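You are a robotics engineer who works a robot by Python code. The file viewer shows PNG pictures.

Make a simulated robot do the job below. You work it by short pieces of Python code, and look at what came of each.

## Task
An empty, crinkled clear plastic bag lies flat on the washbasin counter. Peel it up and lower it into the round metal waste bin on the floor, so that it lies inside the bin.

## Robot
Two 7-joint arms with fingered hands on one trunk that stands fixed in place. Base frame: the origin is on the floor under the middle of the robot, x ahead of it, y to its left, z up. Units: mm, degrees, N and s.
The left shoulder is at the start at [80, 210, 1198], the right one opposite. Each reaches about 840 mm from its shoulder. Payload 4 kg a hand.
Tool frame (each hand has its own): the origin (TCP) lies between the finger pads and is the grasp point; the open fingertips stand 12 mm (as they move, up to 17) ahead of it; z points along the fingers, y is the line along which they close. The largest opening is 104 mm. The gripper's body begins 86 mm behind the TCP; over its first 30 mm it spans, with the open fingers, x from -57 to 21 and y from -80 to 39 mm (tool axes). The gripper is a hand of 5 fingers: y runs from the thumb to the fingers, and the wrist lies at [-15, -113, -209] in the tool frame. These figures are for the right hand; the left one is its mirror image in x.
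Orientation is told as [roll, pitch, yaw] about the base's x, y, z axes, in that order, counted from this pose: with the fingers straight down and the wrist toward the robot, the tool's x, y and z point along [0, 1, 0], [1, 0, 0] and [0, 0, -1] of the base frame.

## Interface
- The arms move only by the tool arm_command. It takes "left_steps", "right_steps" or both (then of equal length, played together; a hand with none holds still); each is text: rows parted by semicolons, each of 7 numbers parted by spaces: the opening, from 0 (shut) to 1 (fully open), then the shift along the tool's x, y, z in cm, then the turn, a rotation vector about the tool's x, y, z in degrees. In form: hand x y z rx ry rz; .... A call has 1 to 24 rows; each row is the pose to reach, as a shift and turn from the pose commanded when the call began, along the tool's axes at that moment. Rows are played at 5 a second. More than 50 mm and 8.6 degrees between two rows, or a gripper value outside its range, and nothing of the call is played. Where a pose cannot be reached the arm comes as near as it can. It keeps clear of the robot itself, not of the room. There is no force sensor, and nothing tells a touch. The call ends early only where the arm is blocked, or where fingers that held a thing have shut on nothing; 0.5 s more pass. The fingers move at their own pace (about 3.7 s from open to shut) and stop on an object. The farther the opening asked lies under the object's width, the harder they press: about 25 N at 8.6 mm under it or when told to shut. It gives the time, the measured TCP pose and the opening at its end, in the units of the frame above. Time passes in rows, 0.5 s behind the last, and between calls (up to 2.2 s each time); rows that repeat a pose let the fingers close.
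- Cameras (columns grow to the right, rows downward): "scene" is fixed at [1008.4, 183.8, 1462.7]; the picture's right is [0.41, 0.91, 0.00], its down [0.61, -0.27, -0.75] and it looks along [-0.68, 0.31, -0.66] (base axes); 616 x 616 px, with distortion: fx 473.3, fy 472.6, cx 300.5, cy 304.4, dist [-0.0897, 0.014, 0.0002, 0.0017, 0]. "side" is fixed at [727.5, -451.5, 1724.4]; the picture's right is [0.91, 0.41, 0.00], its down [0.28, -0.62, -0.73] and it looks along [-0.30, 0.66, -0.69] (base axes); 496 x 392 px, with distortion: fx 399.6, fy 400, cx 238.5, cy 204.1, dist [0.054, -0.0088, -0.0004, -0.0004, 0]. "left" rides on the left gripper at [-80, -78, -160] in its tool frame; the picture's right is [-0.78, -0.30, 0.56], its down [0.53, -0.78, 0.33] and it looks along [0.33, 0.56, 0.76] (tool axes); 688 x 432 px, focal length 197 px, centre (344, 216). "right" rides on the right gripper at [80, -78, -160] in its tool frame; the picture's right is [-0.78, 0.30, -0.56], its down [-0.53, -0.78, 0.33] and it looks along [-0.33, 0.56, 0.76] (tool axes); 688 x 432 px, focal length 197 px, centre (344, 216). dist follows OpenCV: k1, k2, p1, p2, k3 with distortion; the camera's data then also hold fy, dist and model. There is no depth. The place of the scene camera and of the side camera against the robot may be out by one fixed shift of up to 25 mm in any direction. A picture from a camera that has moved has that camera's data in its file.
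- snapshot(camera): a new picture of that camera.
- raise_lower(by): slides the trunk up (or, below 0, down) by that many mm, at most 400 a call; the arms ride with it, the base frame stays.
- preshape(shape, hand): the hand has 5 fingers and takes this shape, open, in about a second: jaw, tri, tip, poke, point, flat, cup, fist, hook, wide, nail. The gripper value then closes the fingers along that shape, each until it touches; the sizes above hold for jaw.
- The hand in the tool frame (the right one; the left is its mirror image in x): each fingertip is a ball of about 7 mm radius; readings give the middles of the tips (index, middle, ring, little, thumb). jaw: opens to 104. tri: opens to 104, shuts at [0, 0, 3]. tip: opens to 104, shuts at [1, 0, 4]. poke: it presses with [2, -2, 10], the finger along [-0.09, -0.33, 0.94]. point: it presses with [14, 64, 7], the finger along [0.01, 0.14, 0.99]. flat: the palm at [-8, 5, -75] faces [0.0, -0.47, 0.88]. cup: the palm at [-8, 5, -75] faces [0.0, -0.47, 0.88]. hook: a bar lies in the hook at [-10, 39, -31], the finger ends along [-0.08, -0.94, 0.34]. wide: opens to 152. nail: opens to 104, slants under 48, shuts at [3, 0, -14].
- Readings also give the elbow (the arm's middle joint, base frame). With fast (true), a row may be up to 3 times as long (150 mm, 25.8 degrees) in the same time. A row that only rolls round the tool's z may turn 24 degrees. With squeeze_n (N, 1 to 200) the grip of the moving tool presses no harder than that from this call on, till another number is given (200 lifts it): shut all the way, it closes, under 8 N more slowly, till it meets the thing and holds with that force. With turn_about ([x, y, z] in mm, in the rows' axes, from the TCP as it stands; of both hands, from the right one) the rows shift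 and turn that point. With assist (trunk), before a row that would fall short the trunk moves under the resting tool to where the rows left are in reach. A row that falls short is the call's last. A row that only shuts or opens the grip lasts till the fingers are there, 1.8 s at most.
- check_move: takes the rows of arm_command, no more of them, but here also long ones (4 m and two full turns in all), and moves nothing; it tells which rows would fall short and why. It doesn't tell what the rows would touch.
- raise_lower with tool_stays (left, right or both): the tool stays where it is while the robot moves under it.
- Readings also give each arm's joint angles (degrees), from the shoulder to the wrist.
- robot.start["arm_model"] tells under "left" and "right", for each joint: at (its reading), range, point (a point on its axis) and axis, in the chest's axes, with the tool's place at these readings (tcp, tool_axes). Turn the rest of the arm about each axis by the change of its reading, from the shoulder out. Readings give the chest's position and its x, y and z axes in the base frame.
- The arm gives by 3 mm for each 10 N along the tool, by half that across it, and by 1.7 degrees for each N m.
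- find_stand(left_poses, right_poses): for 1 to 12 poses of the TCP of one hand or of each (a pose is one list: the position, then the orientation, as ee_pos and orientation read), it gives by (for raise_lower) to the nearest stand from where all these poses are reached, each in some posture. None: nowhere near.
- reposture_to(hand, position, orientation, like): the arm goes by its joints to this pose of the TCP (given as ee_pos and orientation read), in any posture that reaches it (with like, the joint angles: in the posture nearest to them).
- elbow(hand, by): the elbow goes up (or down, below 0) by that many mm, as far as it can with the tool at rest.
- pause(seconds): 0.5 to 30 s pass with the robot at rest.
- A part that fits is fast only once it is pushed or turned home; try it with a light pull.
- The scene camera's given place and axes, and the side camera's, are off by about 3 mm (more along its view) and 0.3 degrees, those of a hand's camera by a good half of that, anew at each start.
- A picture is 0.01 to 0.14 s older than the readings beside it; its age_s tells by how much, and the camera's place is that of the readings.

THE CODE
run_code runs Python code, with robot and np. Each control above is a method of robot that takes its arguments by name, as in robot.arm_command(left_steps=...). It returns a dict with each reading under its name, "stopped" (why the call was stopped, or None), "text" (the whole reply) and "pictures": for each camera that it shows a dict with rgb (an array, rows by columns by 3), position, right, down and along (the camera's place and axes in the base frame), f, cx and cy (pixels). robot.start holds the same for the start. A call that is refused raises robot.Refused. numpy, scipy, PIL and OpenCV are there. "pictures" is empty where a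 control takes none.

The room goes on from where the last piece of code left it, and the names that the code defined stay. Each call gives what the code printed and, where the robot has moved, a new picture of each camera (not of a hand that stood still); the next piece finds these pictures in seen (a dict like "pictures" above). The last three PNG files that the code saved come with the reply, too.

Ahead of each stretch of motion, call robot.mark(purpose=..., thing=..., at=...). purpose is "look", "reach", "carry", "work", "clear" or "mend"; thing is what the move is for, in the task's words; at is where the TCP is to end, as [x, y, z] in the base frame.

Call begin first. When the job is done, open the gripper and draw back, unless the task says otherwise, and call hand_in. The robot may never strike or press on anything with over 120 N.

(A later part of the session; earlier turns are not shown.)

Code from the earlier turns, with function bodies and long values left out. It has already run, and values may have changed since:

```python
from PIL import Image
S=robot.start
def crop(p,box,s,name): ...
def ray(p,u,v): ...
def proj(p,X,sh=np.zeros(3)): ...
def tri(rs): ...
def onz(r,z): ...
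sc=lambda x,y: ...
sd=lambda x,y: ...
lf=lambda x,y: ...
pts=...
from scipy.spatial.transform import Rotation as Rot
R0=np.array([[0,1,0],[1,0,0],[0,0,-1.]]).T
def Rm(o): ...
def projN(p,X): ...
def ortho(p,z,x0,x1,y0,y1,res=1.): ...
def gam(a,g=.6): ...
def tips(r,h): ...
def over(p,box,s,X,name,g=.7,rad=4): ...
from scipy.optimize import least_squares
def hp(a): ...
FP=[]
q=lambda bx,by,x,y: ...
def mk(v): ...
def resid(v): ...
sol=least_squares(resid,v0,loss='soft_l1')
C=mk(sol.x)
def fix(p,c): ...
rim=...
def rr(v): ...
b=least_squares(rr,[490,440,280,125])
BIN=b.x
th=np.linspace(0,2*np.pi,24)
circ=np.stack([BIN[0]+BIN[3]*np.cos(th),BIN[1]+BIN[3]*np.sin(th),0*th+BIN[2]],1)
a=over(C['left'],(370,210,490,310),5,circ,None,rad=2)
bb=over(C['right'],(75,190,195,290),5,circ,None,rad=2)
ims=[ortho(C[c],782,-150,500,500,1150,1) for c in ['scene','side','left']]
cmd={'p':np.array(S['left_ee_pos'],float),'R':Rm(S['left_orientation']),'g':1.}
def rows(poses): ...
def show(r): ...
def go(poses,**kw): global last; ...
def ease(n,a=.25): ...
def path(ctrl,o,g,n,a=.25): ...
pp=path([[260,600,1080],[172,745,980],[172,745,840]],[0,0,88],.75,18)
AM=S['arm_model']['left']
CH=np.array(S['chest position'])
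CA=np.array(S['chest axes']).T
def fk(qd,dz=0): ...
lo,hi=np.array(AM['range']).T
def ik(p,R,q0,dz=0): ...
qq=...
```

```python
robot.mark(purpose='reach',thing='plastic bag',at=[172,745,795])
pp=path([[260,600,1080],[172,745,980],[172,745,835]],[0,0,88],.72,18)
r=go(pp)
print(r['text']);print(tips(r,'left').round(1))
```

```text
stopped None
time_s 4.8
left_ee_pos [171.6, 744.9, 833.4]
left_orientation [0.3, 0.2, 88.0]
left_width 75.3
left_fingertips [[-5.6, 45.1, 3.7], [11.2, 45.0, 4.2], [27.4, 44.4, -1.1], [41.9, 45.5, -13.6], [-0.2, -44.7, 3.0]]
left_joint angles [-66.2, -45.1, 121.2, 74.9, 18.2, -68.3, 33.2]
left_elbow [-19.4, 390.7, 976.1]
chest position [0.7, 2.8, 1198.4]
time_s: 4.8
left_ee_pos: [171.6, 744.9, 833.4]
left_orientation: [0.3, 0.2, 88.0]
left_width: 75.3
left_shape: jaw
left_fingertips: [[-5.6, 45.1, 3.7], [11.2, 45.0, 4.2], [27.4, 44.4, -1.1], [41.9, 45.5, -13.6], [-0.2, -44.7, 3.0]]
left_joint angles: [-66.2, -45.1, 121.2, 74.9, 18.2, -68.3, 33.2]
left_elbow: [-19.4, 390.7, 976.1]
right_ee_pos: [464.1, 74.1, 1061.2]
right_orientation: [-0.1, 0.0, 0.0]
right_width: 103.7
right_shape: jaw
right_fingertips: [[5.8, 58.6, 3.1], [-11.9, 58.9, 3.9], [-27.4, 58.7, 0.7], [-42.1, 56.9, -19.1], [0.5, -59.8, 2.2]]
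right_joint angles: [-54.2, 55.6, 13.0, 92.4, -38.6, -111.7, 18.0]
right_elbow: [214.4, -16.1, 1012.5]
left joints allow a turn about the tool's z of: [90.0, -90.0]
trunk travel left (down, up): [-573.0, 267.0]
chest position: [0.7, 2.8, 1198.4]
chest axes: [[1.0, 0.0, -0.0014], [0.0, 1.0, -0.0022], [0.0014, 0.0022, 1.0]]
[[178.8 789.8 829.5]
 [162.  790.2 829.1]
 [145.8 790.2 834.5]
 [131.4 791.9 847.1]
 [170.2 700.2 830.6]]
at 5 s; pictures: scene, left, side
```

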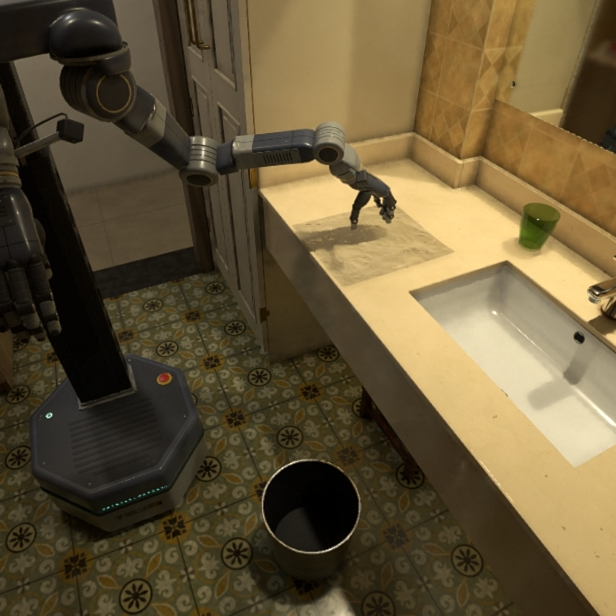

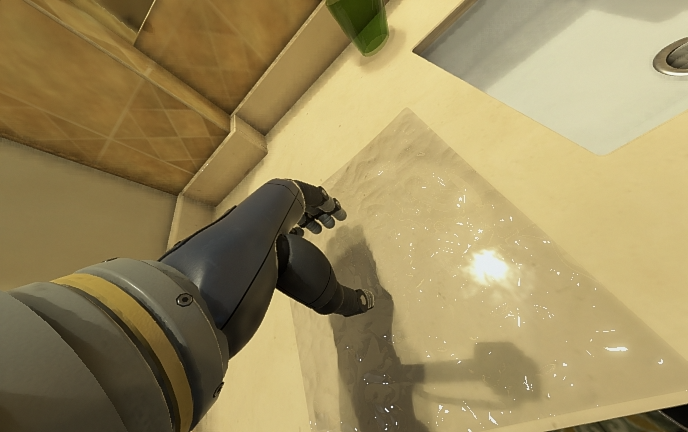

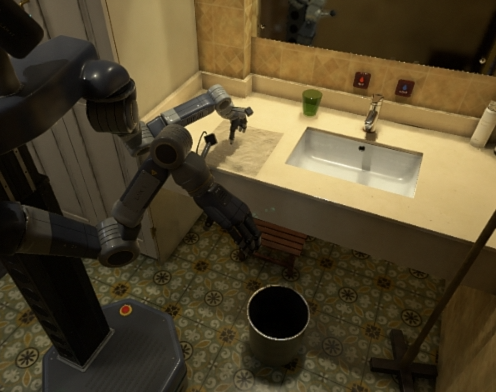

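```python
L1=seen['left'];S1=seen
print({a:b for a,b in L1.items() if a!='rgb'})
Q=sol.x[24+2*len(FP):].reshape(-1,3)
a=over(L1,(390,30,440,80),10,Q,None,1,2);b_=over(L1,(580,130,630,180),10,Q,None,1,2);c=over(L1,(385,85,435,135),10,Q,None,1,2)
Image.fromarray(np.hstack([a,b_,c])).save('a.png')
T=tips(r,'left')
a=over(fix(seen['scene'],'scene'),(335,170,415,250),8,T,None,rad=3);b_=over(fix(seen['side'],'side'),(200,90,280,170),8,T,None,rad=3);c=over(L1,(260,170,420,330),4,T,None,rad=3)
Image.fromarray(np.hstack([a,b_,c])).save('b.png')
for z in (776,780,784,788):
    print(z,'sinkFL',onz(ray(L1,604,154.5),z).round(1),onz(ray(C['left'],*pts['sinkFL']['left']),z).round(1),onz(ray(C['scene'],*pts['sinkFL']['scene']),z).round(1),'BL',onz(ray(L1,411.5,50.5),z).round(1),'edge',onz(ray(L1,600,408),z).round(1))
```

```text
{'position': array([248.1, 663.5, 995.3]), 'right': array([ 0.7621, -0.3257, -0.5597]), 'down': array([-0.5646, -0.7574, -0.328 ]), 'along': array([-0.317 ,  0.5659, -0.7611]), 'f': 196.9, 'cx': 344.0, 'cy': 216.0, 'age_s': 0.029}
776 sinkFL [383.9 721.9 776. ] [379.3 727.2 776. ] [371.6 726.6 776. ] BL [ 383.7 1016.7  776. ] edge [263.  591.2 776. ]
780 sinkFL [381.4 720.9 780. ] [378.2 723.6 780. ] [375.3 723.3 780. ] BL [ 381.2 1010.3  780. ] edge [262.8 592.5 780. ]
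784 sinkFL [379.  719.8 784. ] [377.1 720.1 784. ] [379.1 720.1 784. ] BL [ 378.8 1003.8  784. ] edge [262.5 593.9 784. ]
788 sinkFL [376.5 718.7 788. ] [376.1 716.6 788. ] [382.8 716.8 788. ] BL [376.3 997.4 788. ] edge [262.2 595.2 788. ]
at 5 s; pictures: a.png, b.png
```

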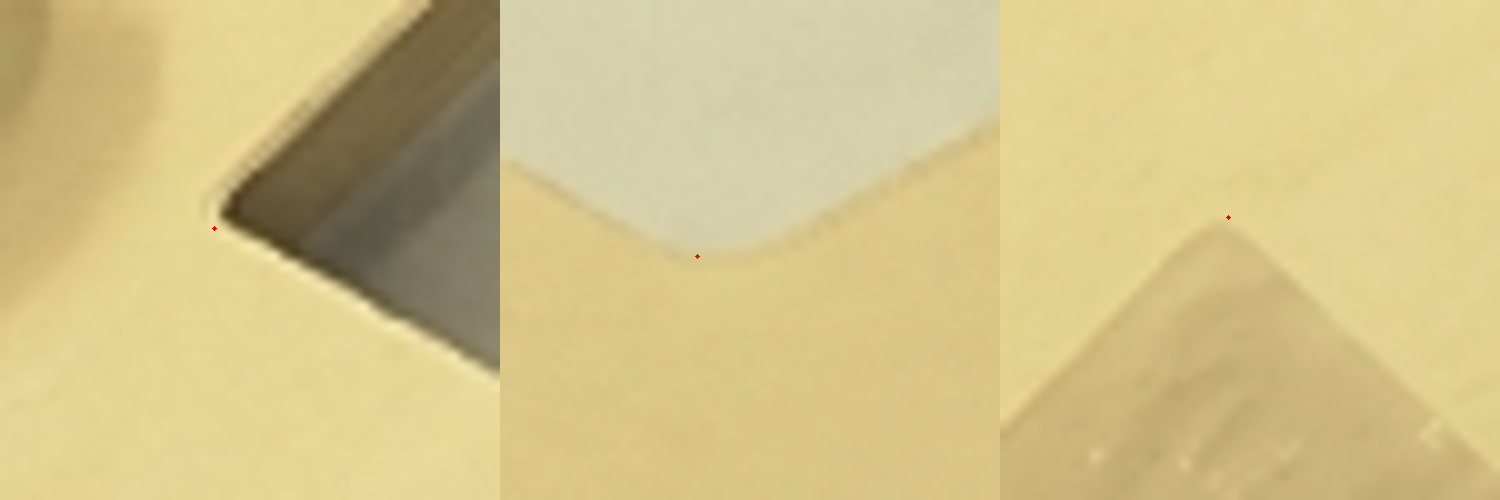

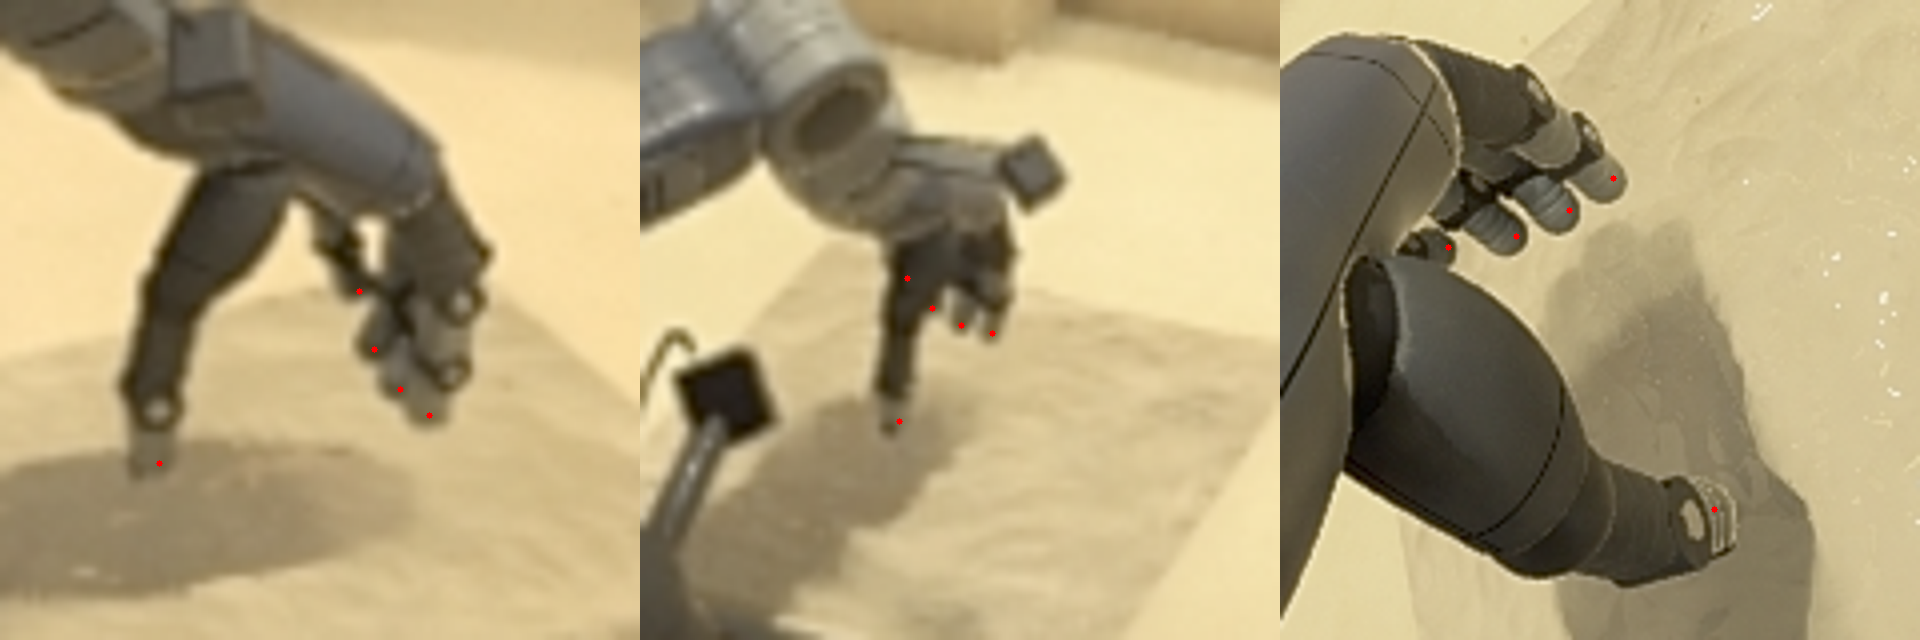

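```python
Rg=Rm([0,0,88])
r=go([([172,745,z],Rg,.72) for z in (828,816,806,800,797,795)])
print(tips(r,'left').round(1))
def look(r,name='a.png',half=70,s=5):
    ims=[]
    for c in ('scene','side'):
        p=fix(robot.snapshot(camera=c)['pictures'][c],c);u,v=projN(p,r['left_ee_pos'])[0].astype(int)
        ims.append(over(p,(u-half,v-half,u+half,v+half),s,np.zeros((0,3)),None,.85))
    Image.fromarray(np.hstack(ims)).save(name)
look(r)
```

```text
stopped None
time_s 6.2
left_ee_pos [170.7, 744.2, 795.3]
left_orientation [0.3, 0.2, 88.0]
left_width 75.3
left_fingertips [[-5.6, 45.1, 3.7], [11.2, 45.0, 4.2], [27.4, 44.4, -1.1], [41.9, 45.5, -13.6], [-0.2, -44.7, 3.0]]
left_joint angles [-66.8, -41.8, 121.0, 70.6, 15.6, -62.4, 33.0]
left_elbow [-10.8, 380.9, 966.6]
chest position [0.7, 2.8, 1198.7]
[[177.9 789.1 791.4]
 [161.1 789.5 791. ]
 [144.9 789.5 796.4]
 [130.5 791.2 809. ]
 [169.3 699.5 792.5]]
at 6 s; pictures: scene, left, side, a.png
```

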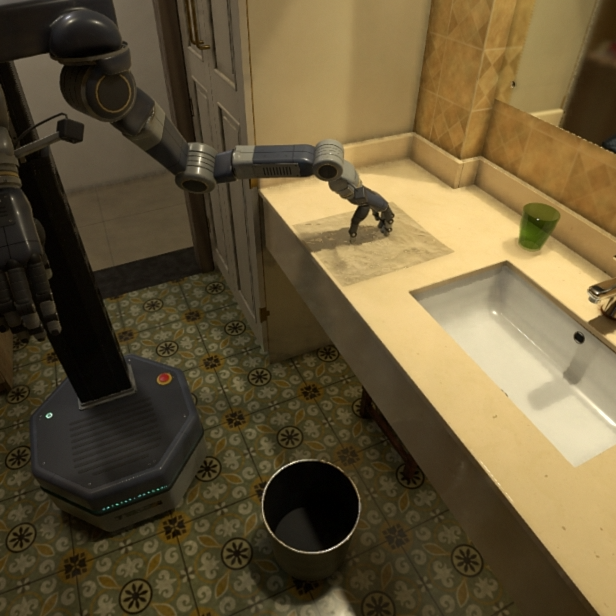

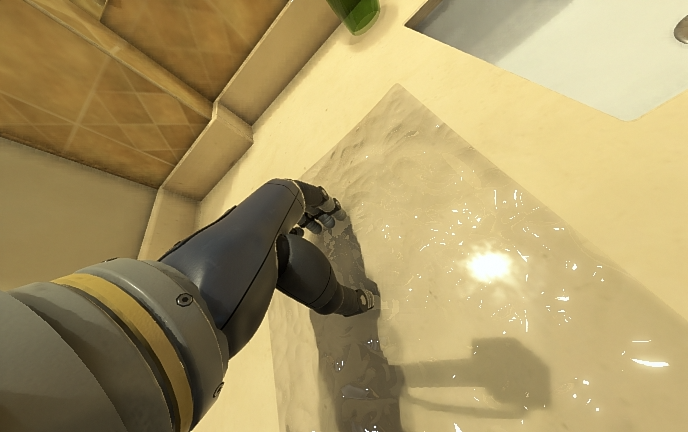

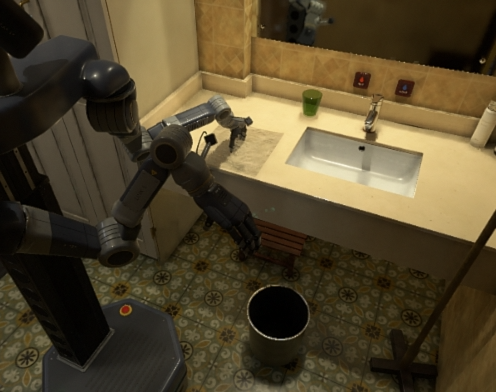

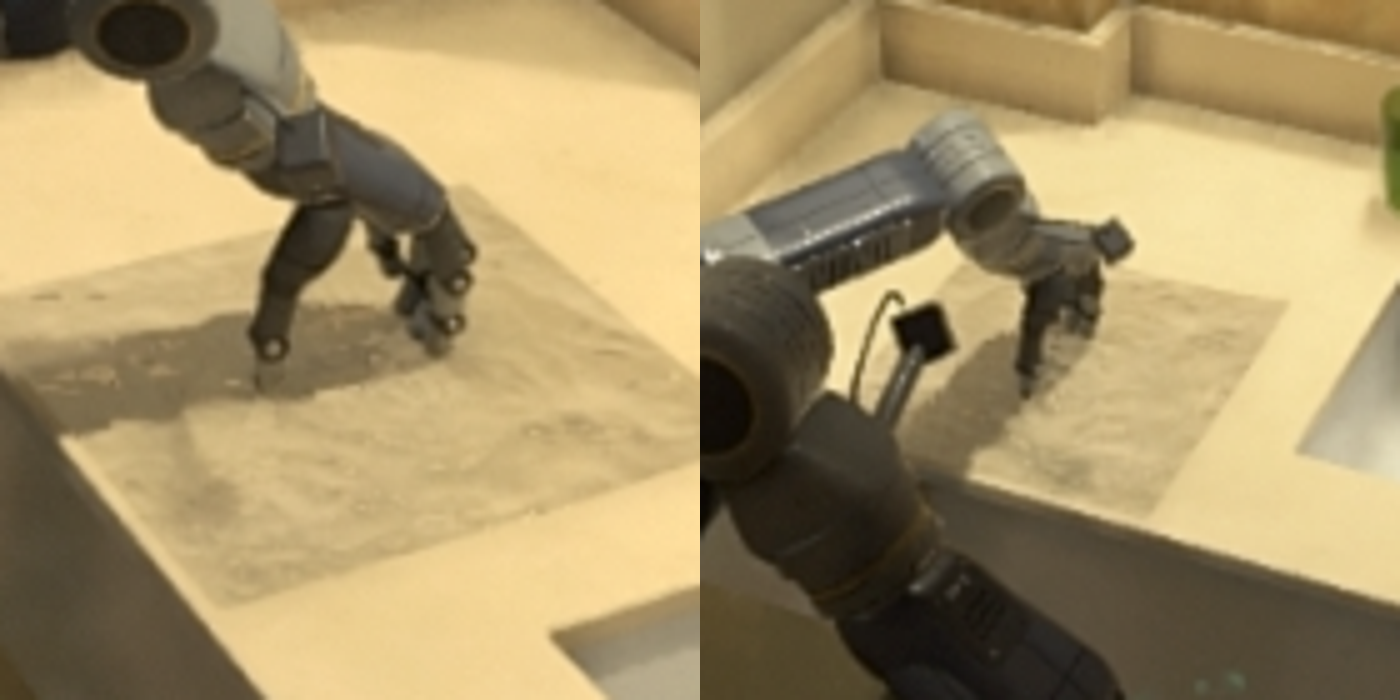

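```python
r=go([([172,745,z],Rg,.72) for z in (793,792)])
print(tips(r,'left').round(1))
crop(seen['left'],(260,160,440,340),5,'a.png')
crop(r['pictures']['left'],(260,160,440,340),5,'b.png') if 'left' in r['pictures'] else None
```

```text
stopped None
time_s 7.0
left_ee_pos [170.9, 743.6, 795.1]
left_orientation [-0.1, -0.1, 88.0]
left_width 75.2
left_fingertips [[-5.6, 45.1, 3.7], [11.4, 44.6, 2.7], [27.4, 44.4, -1.1], [41.9, 45.5, -13.6], [-0.2, -44.7, 3.0]]
left_joint angles [-66.8, -41.6, 121.0, 70.4, 15.5, -61.8, 33.2]
left_elbow [-12.2, 377.1, 968.1]
chest position [2.2, 0.5, 1199.0]
[[178.1 788.5 791.5]
 [161.1 788.6 792.5]
 [145.1 788.9 796.2]
 [130.6 790.5 808.7]
 [169.5 698.9 792. ]]
at 7 s; pictures: scene, side, a.png
```

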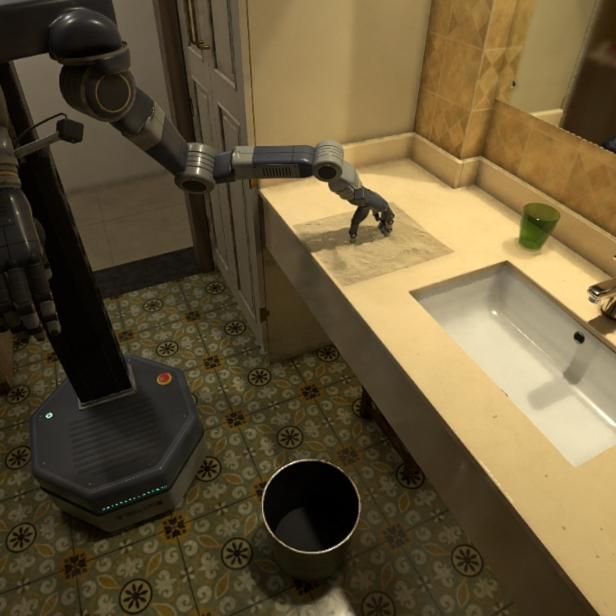

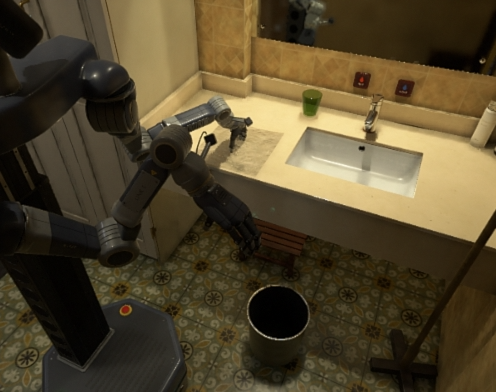

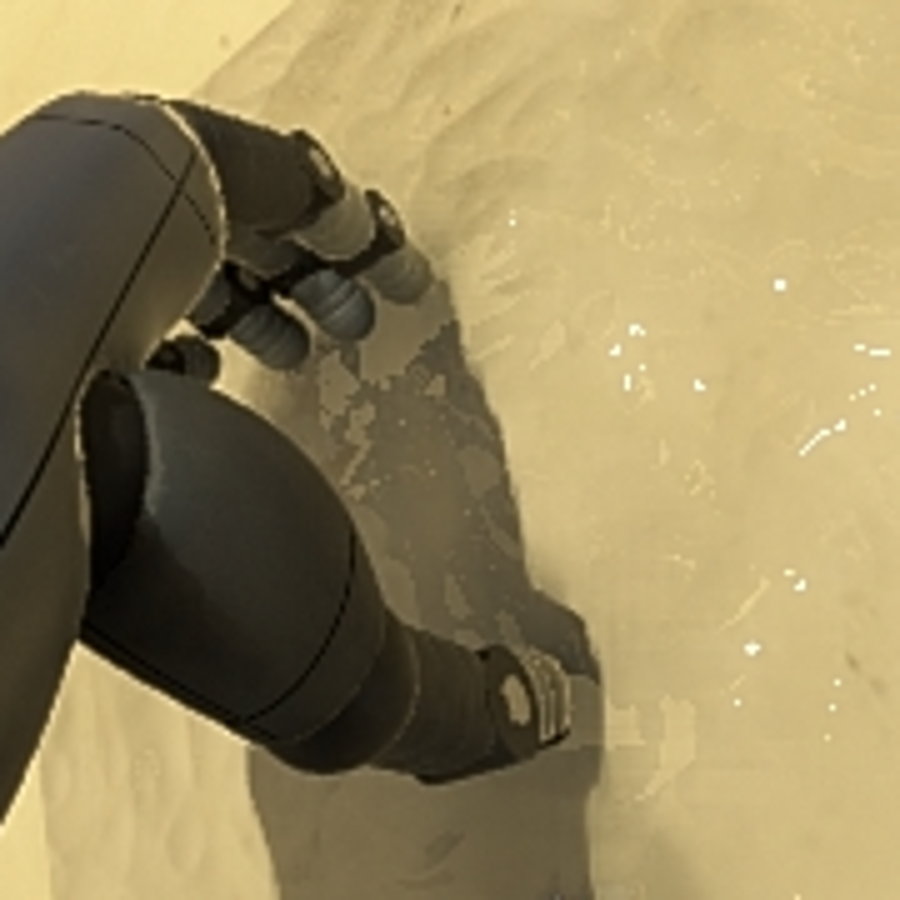

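```python
robot.mark(purpose='work',thing='plastic bag',at=[172,745,795])
gs=list(np.linspace(.72,0,13)[1:])+[0,0]
r=go([([172,745,792.6],Rg,g) for g in gs])
print(tips(r,'left').round(1))
look(r)
crop(robot.snapshot(camera='left')['pictures']['left'],(240,130,480,370),4,'b.png')
```

```text
stopped None
time_s 11.4
left_ee_pos [170.8, 743.6, 795.3]
left_orientation [-0.2, 0.1, 87.9]
left_width 9.7
left_fingertips [[-5.7, 12.2, 3.3], [10.9, 10.7, 2.9], [27.9, 7.9, 1.4], [43.7, 9.4, -11.7], [-2.1, -0.4, -1.7]]
left_joint angles [-66.7, -41.7, 121.0, 70.3, 15.9, -61.9, 32.9]
left_elbow [-14.0, 381.9, 967.3]
chest position [2.3, 0.6, 1198.9]
[[177.  755.6 792. ]
 [160.3 754.7 792.3]
 [143.2 752.5 793.8]
 [127.4 754.6 806.8]
 [172.9 743.1 797. ]]
at 12 s; pictures: scene, left, side, a.png, b.png
```

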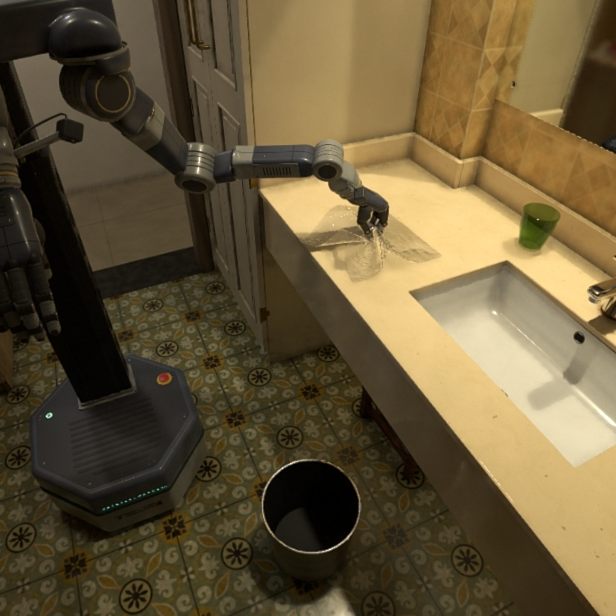

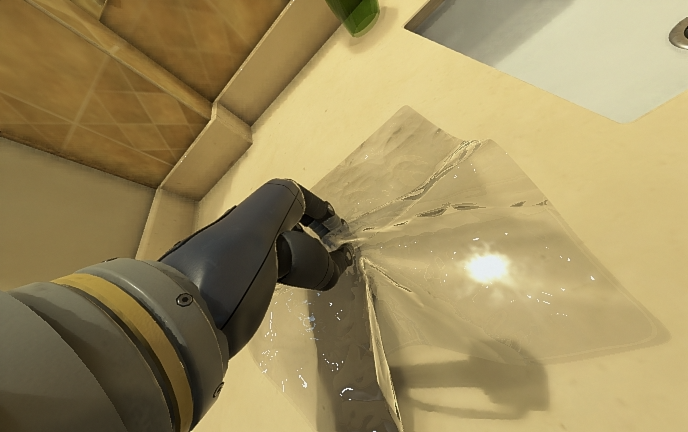

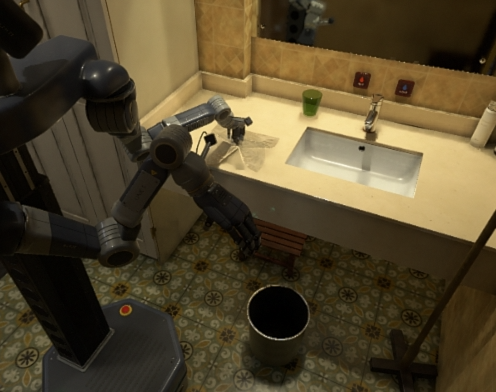

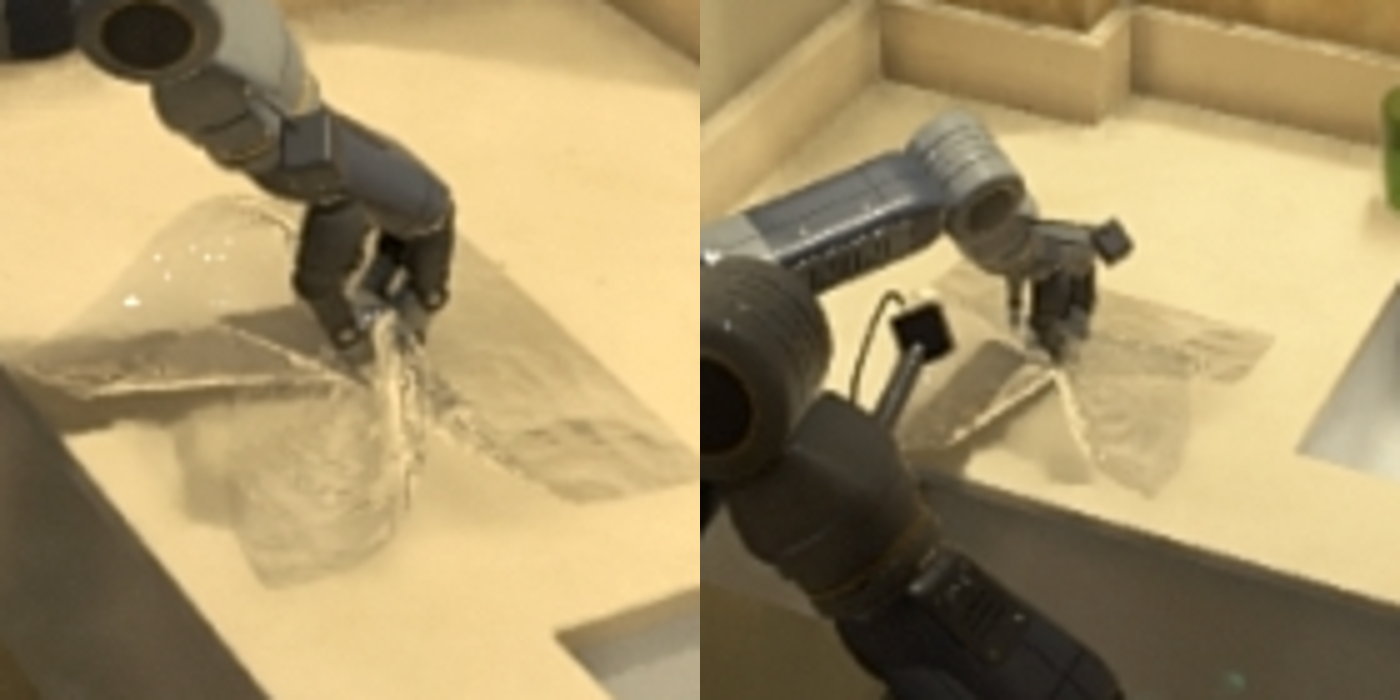

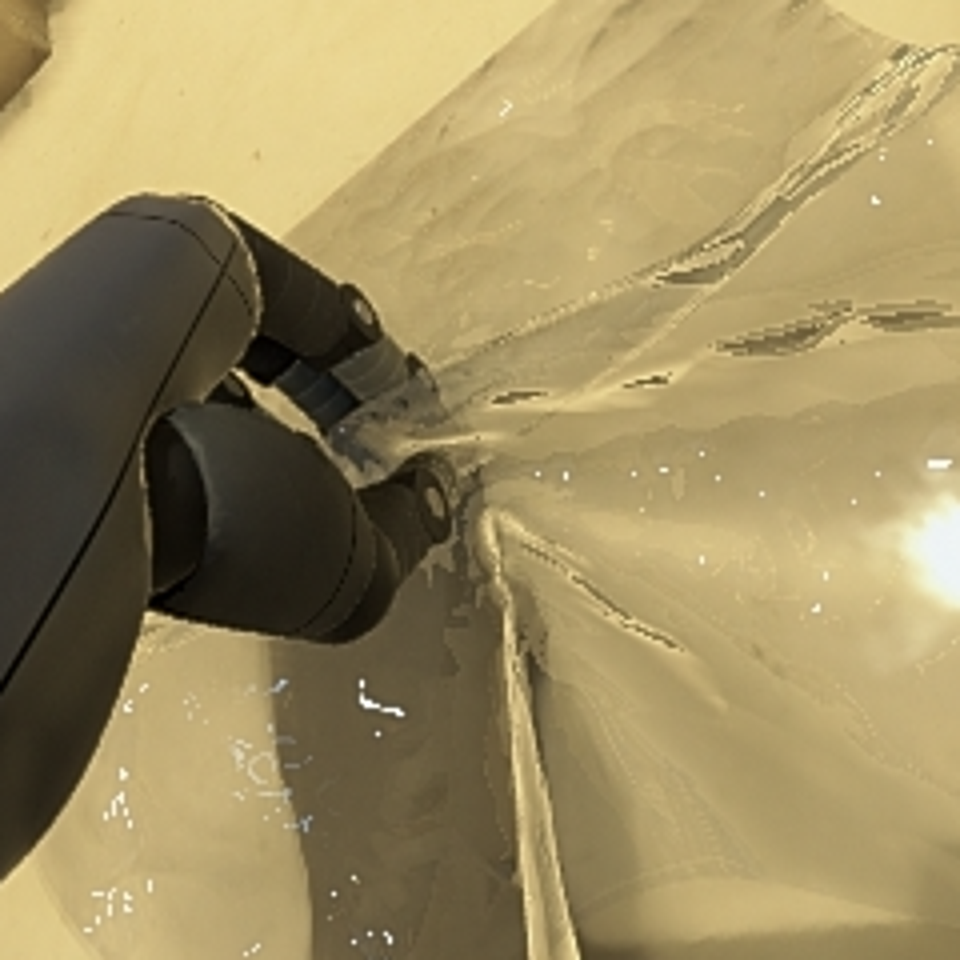

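```python
robot.mark(purpose='carry',thing='plastic bag',at=[195,725,1010])
pp=path([[172,745,900],[175,742,970],[195,725,1010]],[0,0,82],0,13,a=.4)
print(robot.check_move(left_steps=rows(pp))['text'])
r=go(pp)
look(r,half=85,s=4)
```

```text
every row is in reach
left fingertips at the last pose, as now bent (base frame): [[200.0, 736.0, 1006.0], [184.0, 735.0, 1007.0], [167.0, 734.0, 1010.0], [152.0, 738.0, 1022.0], [194.0, 725.0, 1012.0]]
stopped None
time_s 15.0
left_ee_pos [193.7, 723.8, 1008.3]
left_orientation [0.1, -0.1, 82.2]
left_width 5.9
left_fingertips [[-3.4, 12.9, 4.6], [10.4, 9.0, 4.3], [27.6, 4.5, 0.5], [42.2, 7.9, -12.1], [-1.2, -0.1, -1.0]]
left_joint angles [-69.8, -62.6, 129.6, 86.5, 32.4, -91.4, 31.0]
left_elbow [-26.5, 450.3, 1049.0]
chest position [1.3, 3.6, 1198.9]
at 15 s; pictures: scene, left, side, a.png
```

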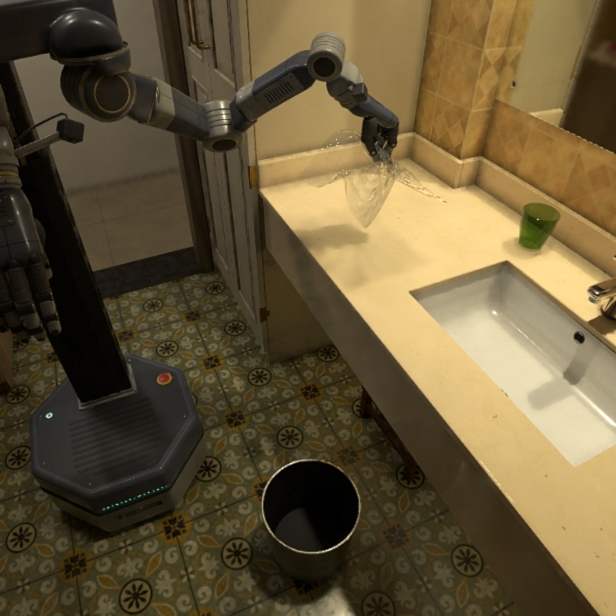

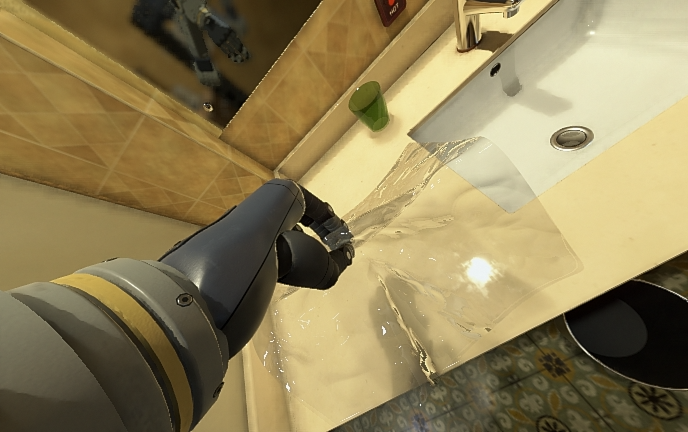

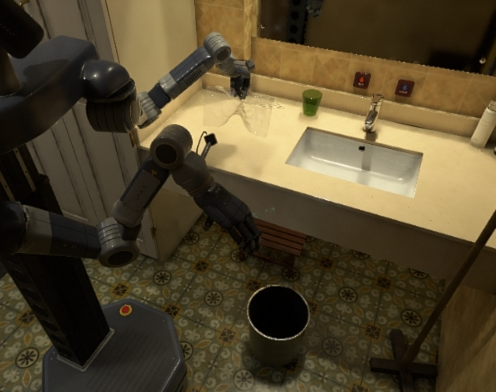

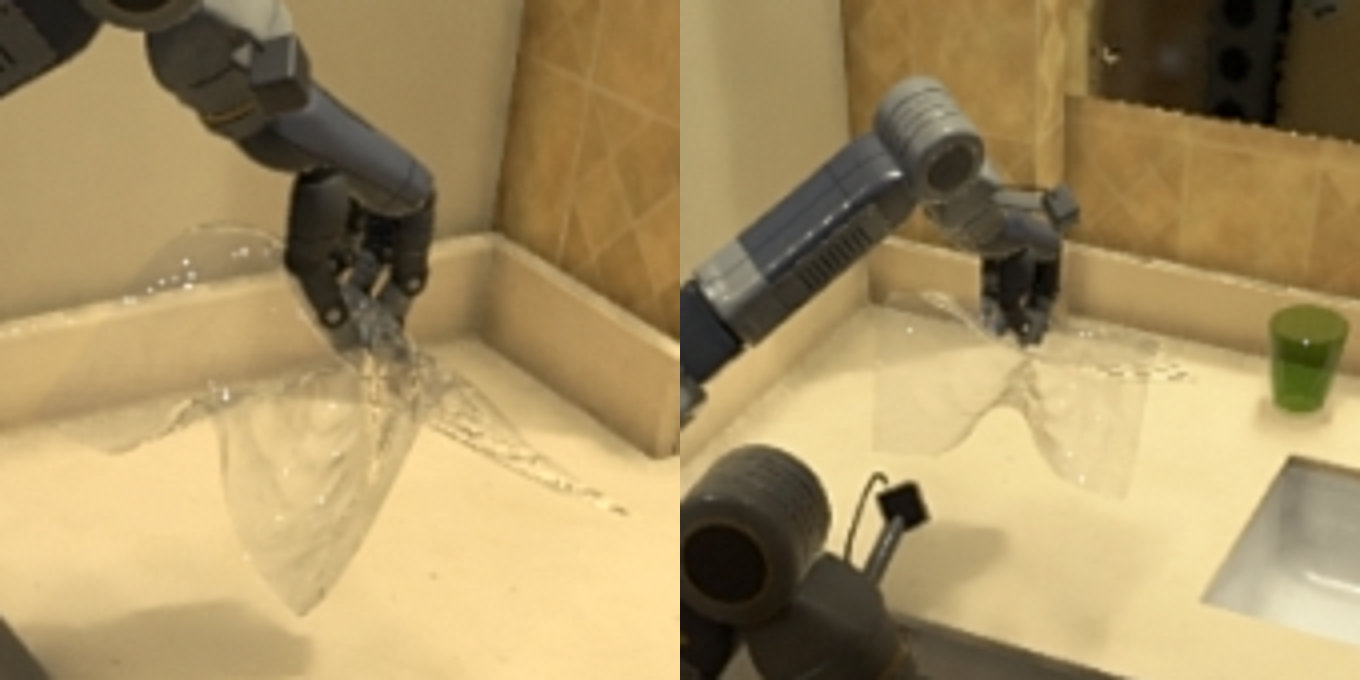

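```python
S2={c:fix(seen[c],c) for c in seen}
def org(c,r,half): u,v=projN(S2[c],r['left_ee_pos'])[0].astype(int);return np.array([u-half,v-half])
zs=lambda x,y:org('scene',r,85)+np.array([x,y])/4-.5
zd=lambda x,y:org('side',r,85)+np.array([x-680,y])/4-.5
Rn=Rm(r['left_orientation']);pn=np.array(r['left_ee_pos']);BC={}
for n,d in dict(FR=dict(scene=zs(303,615),side=zd(1125,497),left=(583,268)),BR=dict(scene=zs(628,514),side=zd(1195,378),left=(410,141)),FL=dict(scene=zs(50,425),side=zd(873,447)),Rmid=dict(side=zd(1160,340),left=(482,137))).items():
    X,e=tri([ray(S2[c],*uv) for c,uv in d.items()]);BC[n]=Rn.T@(X-pn);print(n,X,e,'tool',BC[n].round(),np.linalg.norm(BC[n]).round())
o,d=ray(C['scene'],362,388);print('apron bottom',o+d*(590-o[1])/d[1])
o,d=ray(C['side'],306,236);print('apron bottom',o+d*(590-o[1])/d[1])
pp=path([[300,640,1030],[450,480,1000],[490,395,960]],[0,0,35],0,18,a=.3)
print(robot.check_move(left_steps=rows(pp))['text'])
qq=np.array(r['left_joint angles'])
for p,R,g in pp[::3]+pp[-1:]:
    qq,er=ik(p,R,qq);print(p.round(),qq.round(),fk(qq)[2][3].round(),round(er,1))
for p,o in [([497,439,330],[0,8,35]),([495,445,250],[0,15,35]),([490,450,150],[0,20,35]),([490,450,70],[0,20,35])]:
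    qq,er=ik(np.array(p),Rm(o),qq,-550);J=fk(qq,-550)[2];print(p,qq.round(),'elbow',J[3].round(),'wrist',J[5].round(),'cam',(p+Rm(o)@[-80,-78,-160]).round(),round(er,1))
```

```text
FR [330.6 625.3 943.6] [0.7, 2.8, 2.4] tool [-149.  -79.   64.] 181.0
BR [321.7 828.3 949.7] [1.3, 0.3, 1.0] tool [-113.  121.   59.] 175.0
FL [111.9 589.7 953.6] [2.2, 2.2] tool [  63. -144.   55.] 166.0
Rmid [ 324.3  708.7 1045.8] [2.1, 2.1] tool [-131.    3.  -38.] 137.0
apron bottom [439.44085501 590.         588.27788325]
apron bottom [532.00532949 590.         575.74717984]
every row is in reach
left fingertips at the last pose, as now bent (base frame): [[502.0, 398.0, 956.0], [491.0, 408.0, 956.0], [476.0, 419.0, 960.0], [470.0, 433.0, 972.0], [490.0, 393.0, 961.0]]
[ 198.  723. 1010.] [-71. -63. 130.  86.  33. -91.  31.] [ -22.  451. 1050.] 0.0
[ 235.  691. 1015.] [-73. -62. 129.  91.  34. -94.  32.] [ -11.  454. 1047.] 0.0
[ 309.  621. 1015.] [-80. -61. 126.  99.  35. -97.  36.] [  18.  460. 1042.] 0.0
[ 382.  543. 1005.] [-90. -60. 122. 104.  34. -98.  41.] [  61.  463. 1037.] 0.0
[448. 462. 985.] [-101.  -58.  117.  105.   32.  -96.   45.] [ 111.  459. 1033.] 0.0
[484. 406. 965.] [-107.  -61.  109.  104.   34.  -91.   50.] [ 136.  463. 1045.] 0.0
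[490. 395. 960.] [-107.  -64.  105.  104.   36.  -88.   54.] [ 139.  472. 1063.] 0.0
[497, 439, 330] [-106.  -60.  102.   88.   39.  -78.   44.] elbow [131. 463. 494.] wrist [420. 404. 553.] cam [498. 342. 499.] 0.0
[495, 445, 250] [-107.  -62.   90.   76.   47.  -66.   44.] elbow [137. 468. 505.] wrist [434. 427. 481.] cam [513. 360. 425.] 5.6
[490, 450, 150] [-107.  -51.   90.   64.   44.  -57.   36.] elbow [128. 439. 460.] wrist [420. 442. 388.] cam [521. 374. 327.] 25.7
[490, 450, 70] [-107.  -43.   90.   55.   38.  -45.   33.] elbow [120. 412. 429.] wrist [397. 437. 315.] cam [521. 374. 247.] 45.7
at 15 s; pictures: scene, side
```

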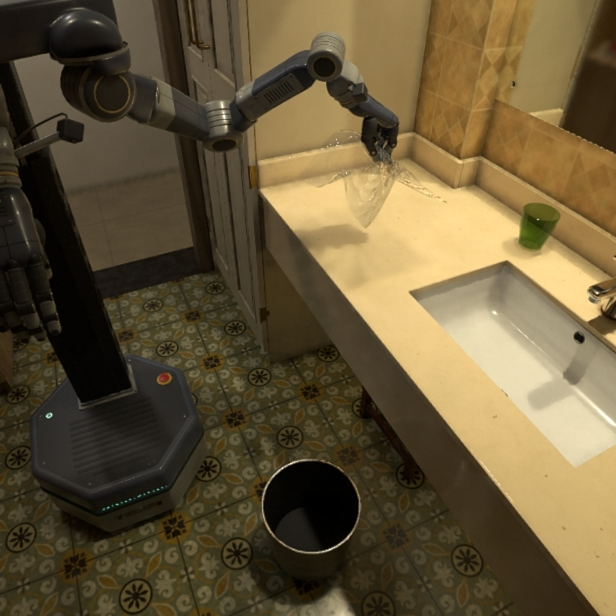

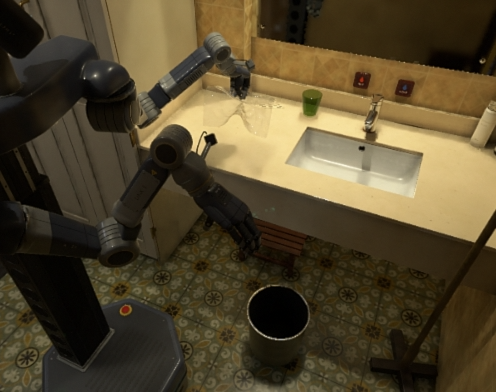

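```python
W=np.array([15,-113,-209.]);ax=np.array([0,.604,.797])
SP=[(W,52),(W+40*ax,38),(W+75*ax,38),([-84,-85,-169],26),([-50,-85,-170],12),([-70,-112,-200],10),
([0,-62,-105],22),([0,-55,-50],15),([0,-45,0],10),([-10,25,-85],15),([44,25,-85],15),([-10,50,-45],12),([46,50,-50],12),([-6,45,3],9),([43,45,-14],9),([40,-30,-125],22)]
SPc=np.array([s[0] for s in SP],float);SPr=np.array([s[1] for s in SP])
def clr(p,R):
    X=p+SPc@R.T;rho=np.hypot(X[:,0]-BIN[0],X[:,1]-BIN[1]);dz=np.maximum(X[:,2]-261,0)
    return np.where(dz>0,np.hypot(121-rho,dz),121-rho)-SPr
from scipy.optimize import minimize
def eul(R): return Rot.from_matrix(R@R0.T).as_euler('xyz',degrees=True)
for dz in (-565,-520):
  for zt in (200,140,100,80,60):
    def cost(qd):
        p,R,J=fk(qd,dz);c=clr(p,R)
        return 5*np.log(np.exp(-c/5).sum())+.5*(p[2]-zt)**2+.015*((p[:2]-BIN[:2])**2).sum()+.01*np.degrees(np.arccos(-R[2,2]))**2
    s=minimize(cost,[-104,-43,90,55,38,-55,33],bounds=list(zip(lo+3,hi-3)))
    p,R,J=fk(s.x,dz);print(dz,p.round(),eul(R).round(),s.x.round(),'elbow',J[3].round(),'wrist',J[5].round(),clr(p,R).round().astype(int))
```

```text
-565 [496. 432. 200.] [ 5.  4. 18.] [-102.  -49.   90.   80.   30.  -56.   28.] elbow [106. 437. 437.] wrist [404. 397. 417.] [105  91  73  80  98 130  55  50  62  72  69  56  48  70  57  90]
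-565 [495. 433. 141.] [-4.  8. 16.] [-104.  -48.   90.   66.   46.  -45.   16.] elbow [113. 430. 432.] wrist [406. 437. 362.] [53 44 37 41 64 88 48 54 62 72 51 56 41 70 54 52]
-565 [489. 439. 101.] [-7.  7. 29.] [-104.  -43.   90.   61.   38.  -40.   30.] elbow [109. 413. 413.] wrist [394. 432. 319.] [ 9  6 16 14 41 52 41 50 59 77 42 61 35 75 50 36]
-565 [484. 439.  81.] [-6.  6. 28.] [-104.  -41.   90.   58.   36.  -36.   29.] elbow [107. 404. 406.] wrist [387. 429. 299.] [-13  -7  10  -1  28  29  34  44  54  83  43  66  37  79  51  33]
-565 [479. 437.  61.] [-3.  4. 22.] [-104.  -38.   90.   55.   35.  -31.   20.] elbow [105. 396. 398.] wrist [378. 426. 277.] [-36 -15   3 -18  13   3  26  36  48  93  50  74  44  85  55  34]
-520 [496. 432. 200.] [ 5.  4. 16.] [-103.  -46.   87.   73.   29.  -48.   26.] elbow [108. 427. 472.] wrist [403. 400. 417.] [105  91  73  80  98 130  55  50  62  72  69  56  48  70  57  90]
-520 [494. 436. 141.] [-3.  4. 17.] [-104.  -42.   90.   60.   40.  -35.   15.] elbow [108. 410. 455.] wrist [391. 431. 356.] [44 33 26 33 54 80 40 50 62 79 52 59 41 71 53 47]
-520 [483. 437. 101.] [-6.  3. 27.] [-104.  -37.   90.   54.   33.  -28.   27.] elbow [104. 392. 440.] wrist [374. 424. 313.] [  0 -11   1  -1  21  42  27  40  53  89  46  70  40  80  53  30]
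-520 [485. 438.  81.] [-8. -2. 29.] [-104.  -34.   90.   50.   27.  -19.   32.] elbow [100. 379. 430.] wrist [359. 418. 282.] [-24 -31 -10 -21   5  17  20  37  55  93  45  71  40  78  52  23]
-520 [475. 433.  61.] [-16.   2.  41.] [-104.  -31.   95.   46.   31.  -17.   37.] elbow [ 96. 361. 419.] wrist [346. 419. 261.] [-20 -46 -25  -8   8   6  10  28  44  80  29  76  34  88  52   2]
at 15 s; pictures: none, as the robot has not moved
```

```python
robot.mark(purpose='carry',thing='plastic bag',at=[480,400,390])
pp=path([[290,640,1015],[430,470,995],[480,400,960]],[0,0,22],0,17,a=.3)
ck=robot.check_move(left_steps=rows(pp))['text'];print(ck)
if ck.startswith('every row'):
    r=go(pp)
    look(r,half=110,s=3)
```

```text
every row is in reach
left fingertips at the last pose, as now bent (base frame): [[493.0, 400.0, 956.0], [485.0, 412.0, 956.0], [472.0, 426.0, 960.0], [469.0, 441.0, 972.0], [479.0, 398.0, 961.0]]
stopped None
time_s 19.0
left_ee_pos [478.6, 399.7, 960.5]
left_orientation [-0.3, 0.0, 21.7]
left_width 4.8
left_fingertips [[-10.6, 11.4, 3.6], [9.5, 9.1, 3.6], [27.6, 4.5, 0.5], [42.2, 7.9, -12.1], [-2.6, 1.2, -0.5]]
left_joint angles [-103.6, -54.7, 113.9, 106.1, 37.8, -87.0, 30.9]
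left_elbow [118.8, 449.0, 1019.2]
chest position [4.1, 1.6, 1198.3]
at 19 s; pictures: scene, left, side, a.png
```

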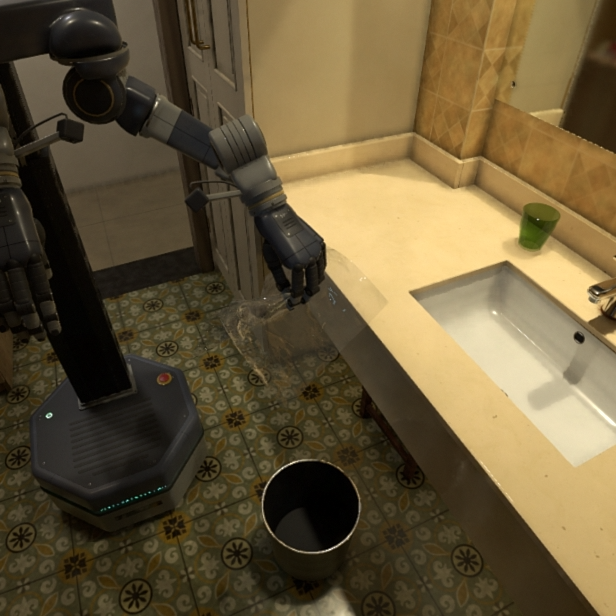

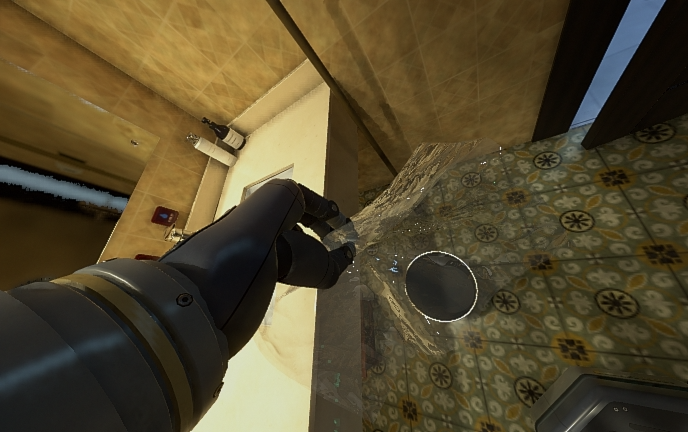

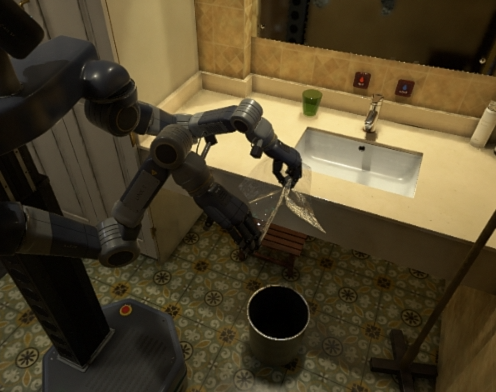

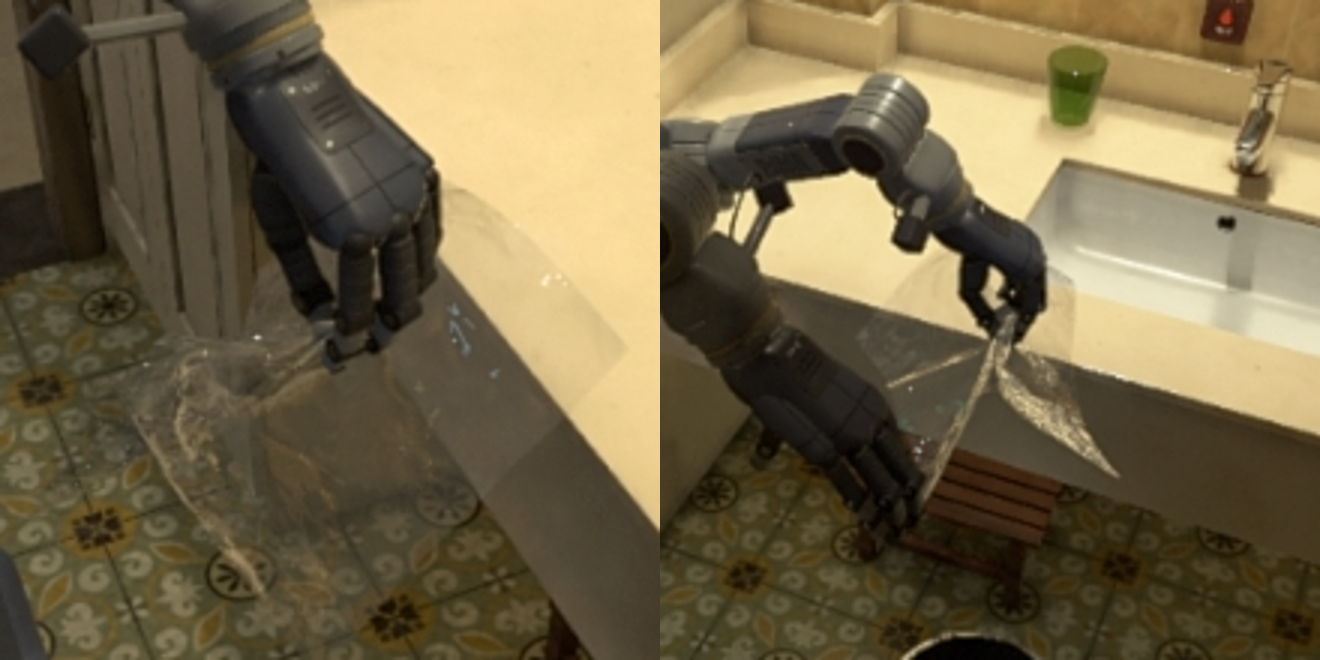

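```python
S2={c:fix(seen[c],c) for c in seen}
X,e=tri([ray(S2['scene'],*(org('scene',r,110)+np.array([627,347])/3)),ray(S2['side'],*(org('side',r,110)+np.array([415,282])/3))]);print('BL',X,e)
if X[1]<590:
    r=robot.raise_lower(by=-400);show(r)
    if not r['stopped']:
        r=robot.raise_lower(by=-170);show(r);print(r['trunk travel left (down, up)'])
        cmd['p']=cmd['p']+[0,0,-570]
    look(r,half=110,s=3)
```

```text
BL [515.8 562.4 918.7] [1.7, 1.7]
stopped None
time_s 24.8
left_ee_pos [480.8, 399.1, 560.4]
left_orientation [-0.3, 0.0, 21.7]
left_width 4.6
left_fingertips [[-10.6, 11.4, 3.6], [9.5, 9.1, 3.6], [27.6, 4.5, 0.5], [42.8, 5.5, -11.7], [-2.6, 1.2, -0.5]]
left_joint angles [-103.7, -54.5, 114.2, 106.0, 37.6, -87.1, 30.7]
left_elbow [117.6, 445.5, 620.2]
chest position [1.7, 0.9, 800.3]
stopped None
time_s 27.5
left_ee_pos [480.7, 400.1, 390.2]
left_orientation [-0.3, -0.1, 21.7]
left_width 4.6
left_fingertips [[-10.6, 11.4, 3.6], [9.5, 9.1, 3.6], [27.6, 4.5, 0.5], [42.8, 5.5, -11.7], [-2.6, 1.2, -0.5]]
left_joint angles [-103.8, -54.6, 114.2, 105.9, 37.6, -87.0, 30.6]
left_elbow [121.0, 444.2, 450.1]
chest position [1.5, 1.9, 628.9]
[-3.0, 837.0]
at 28 s; pictures: scene, right, left, side, a.png
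```

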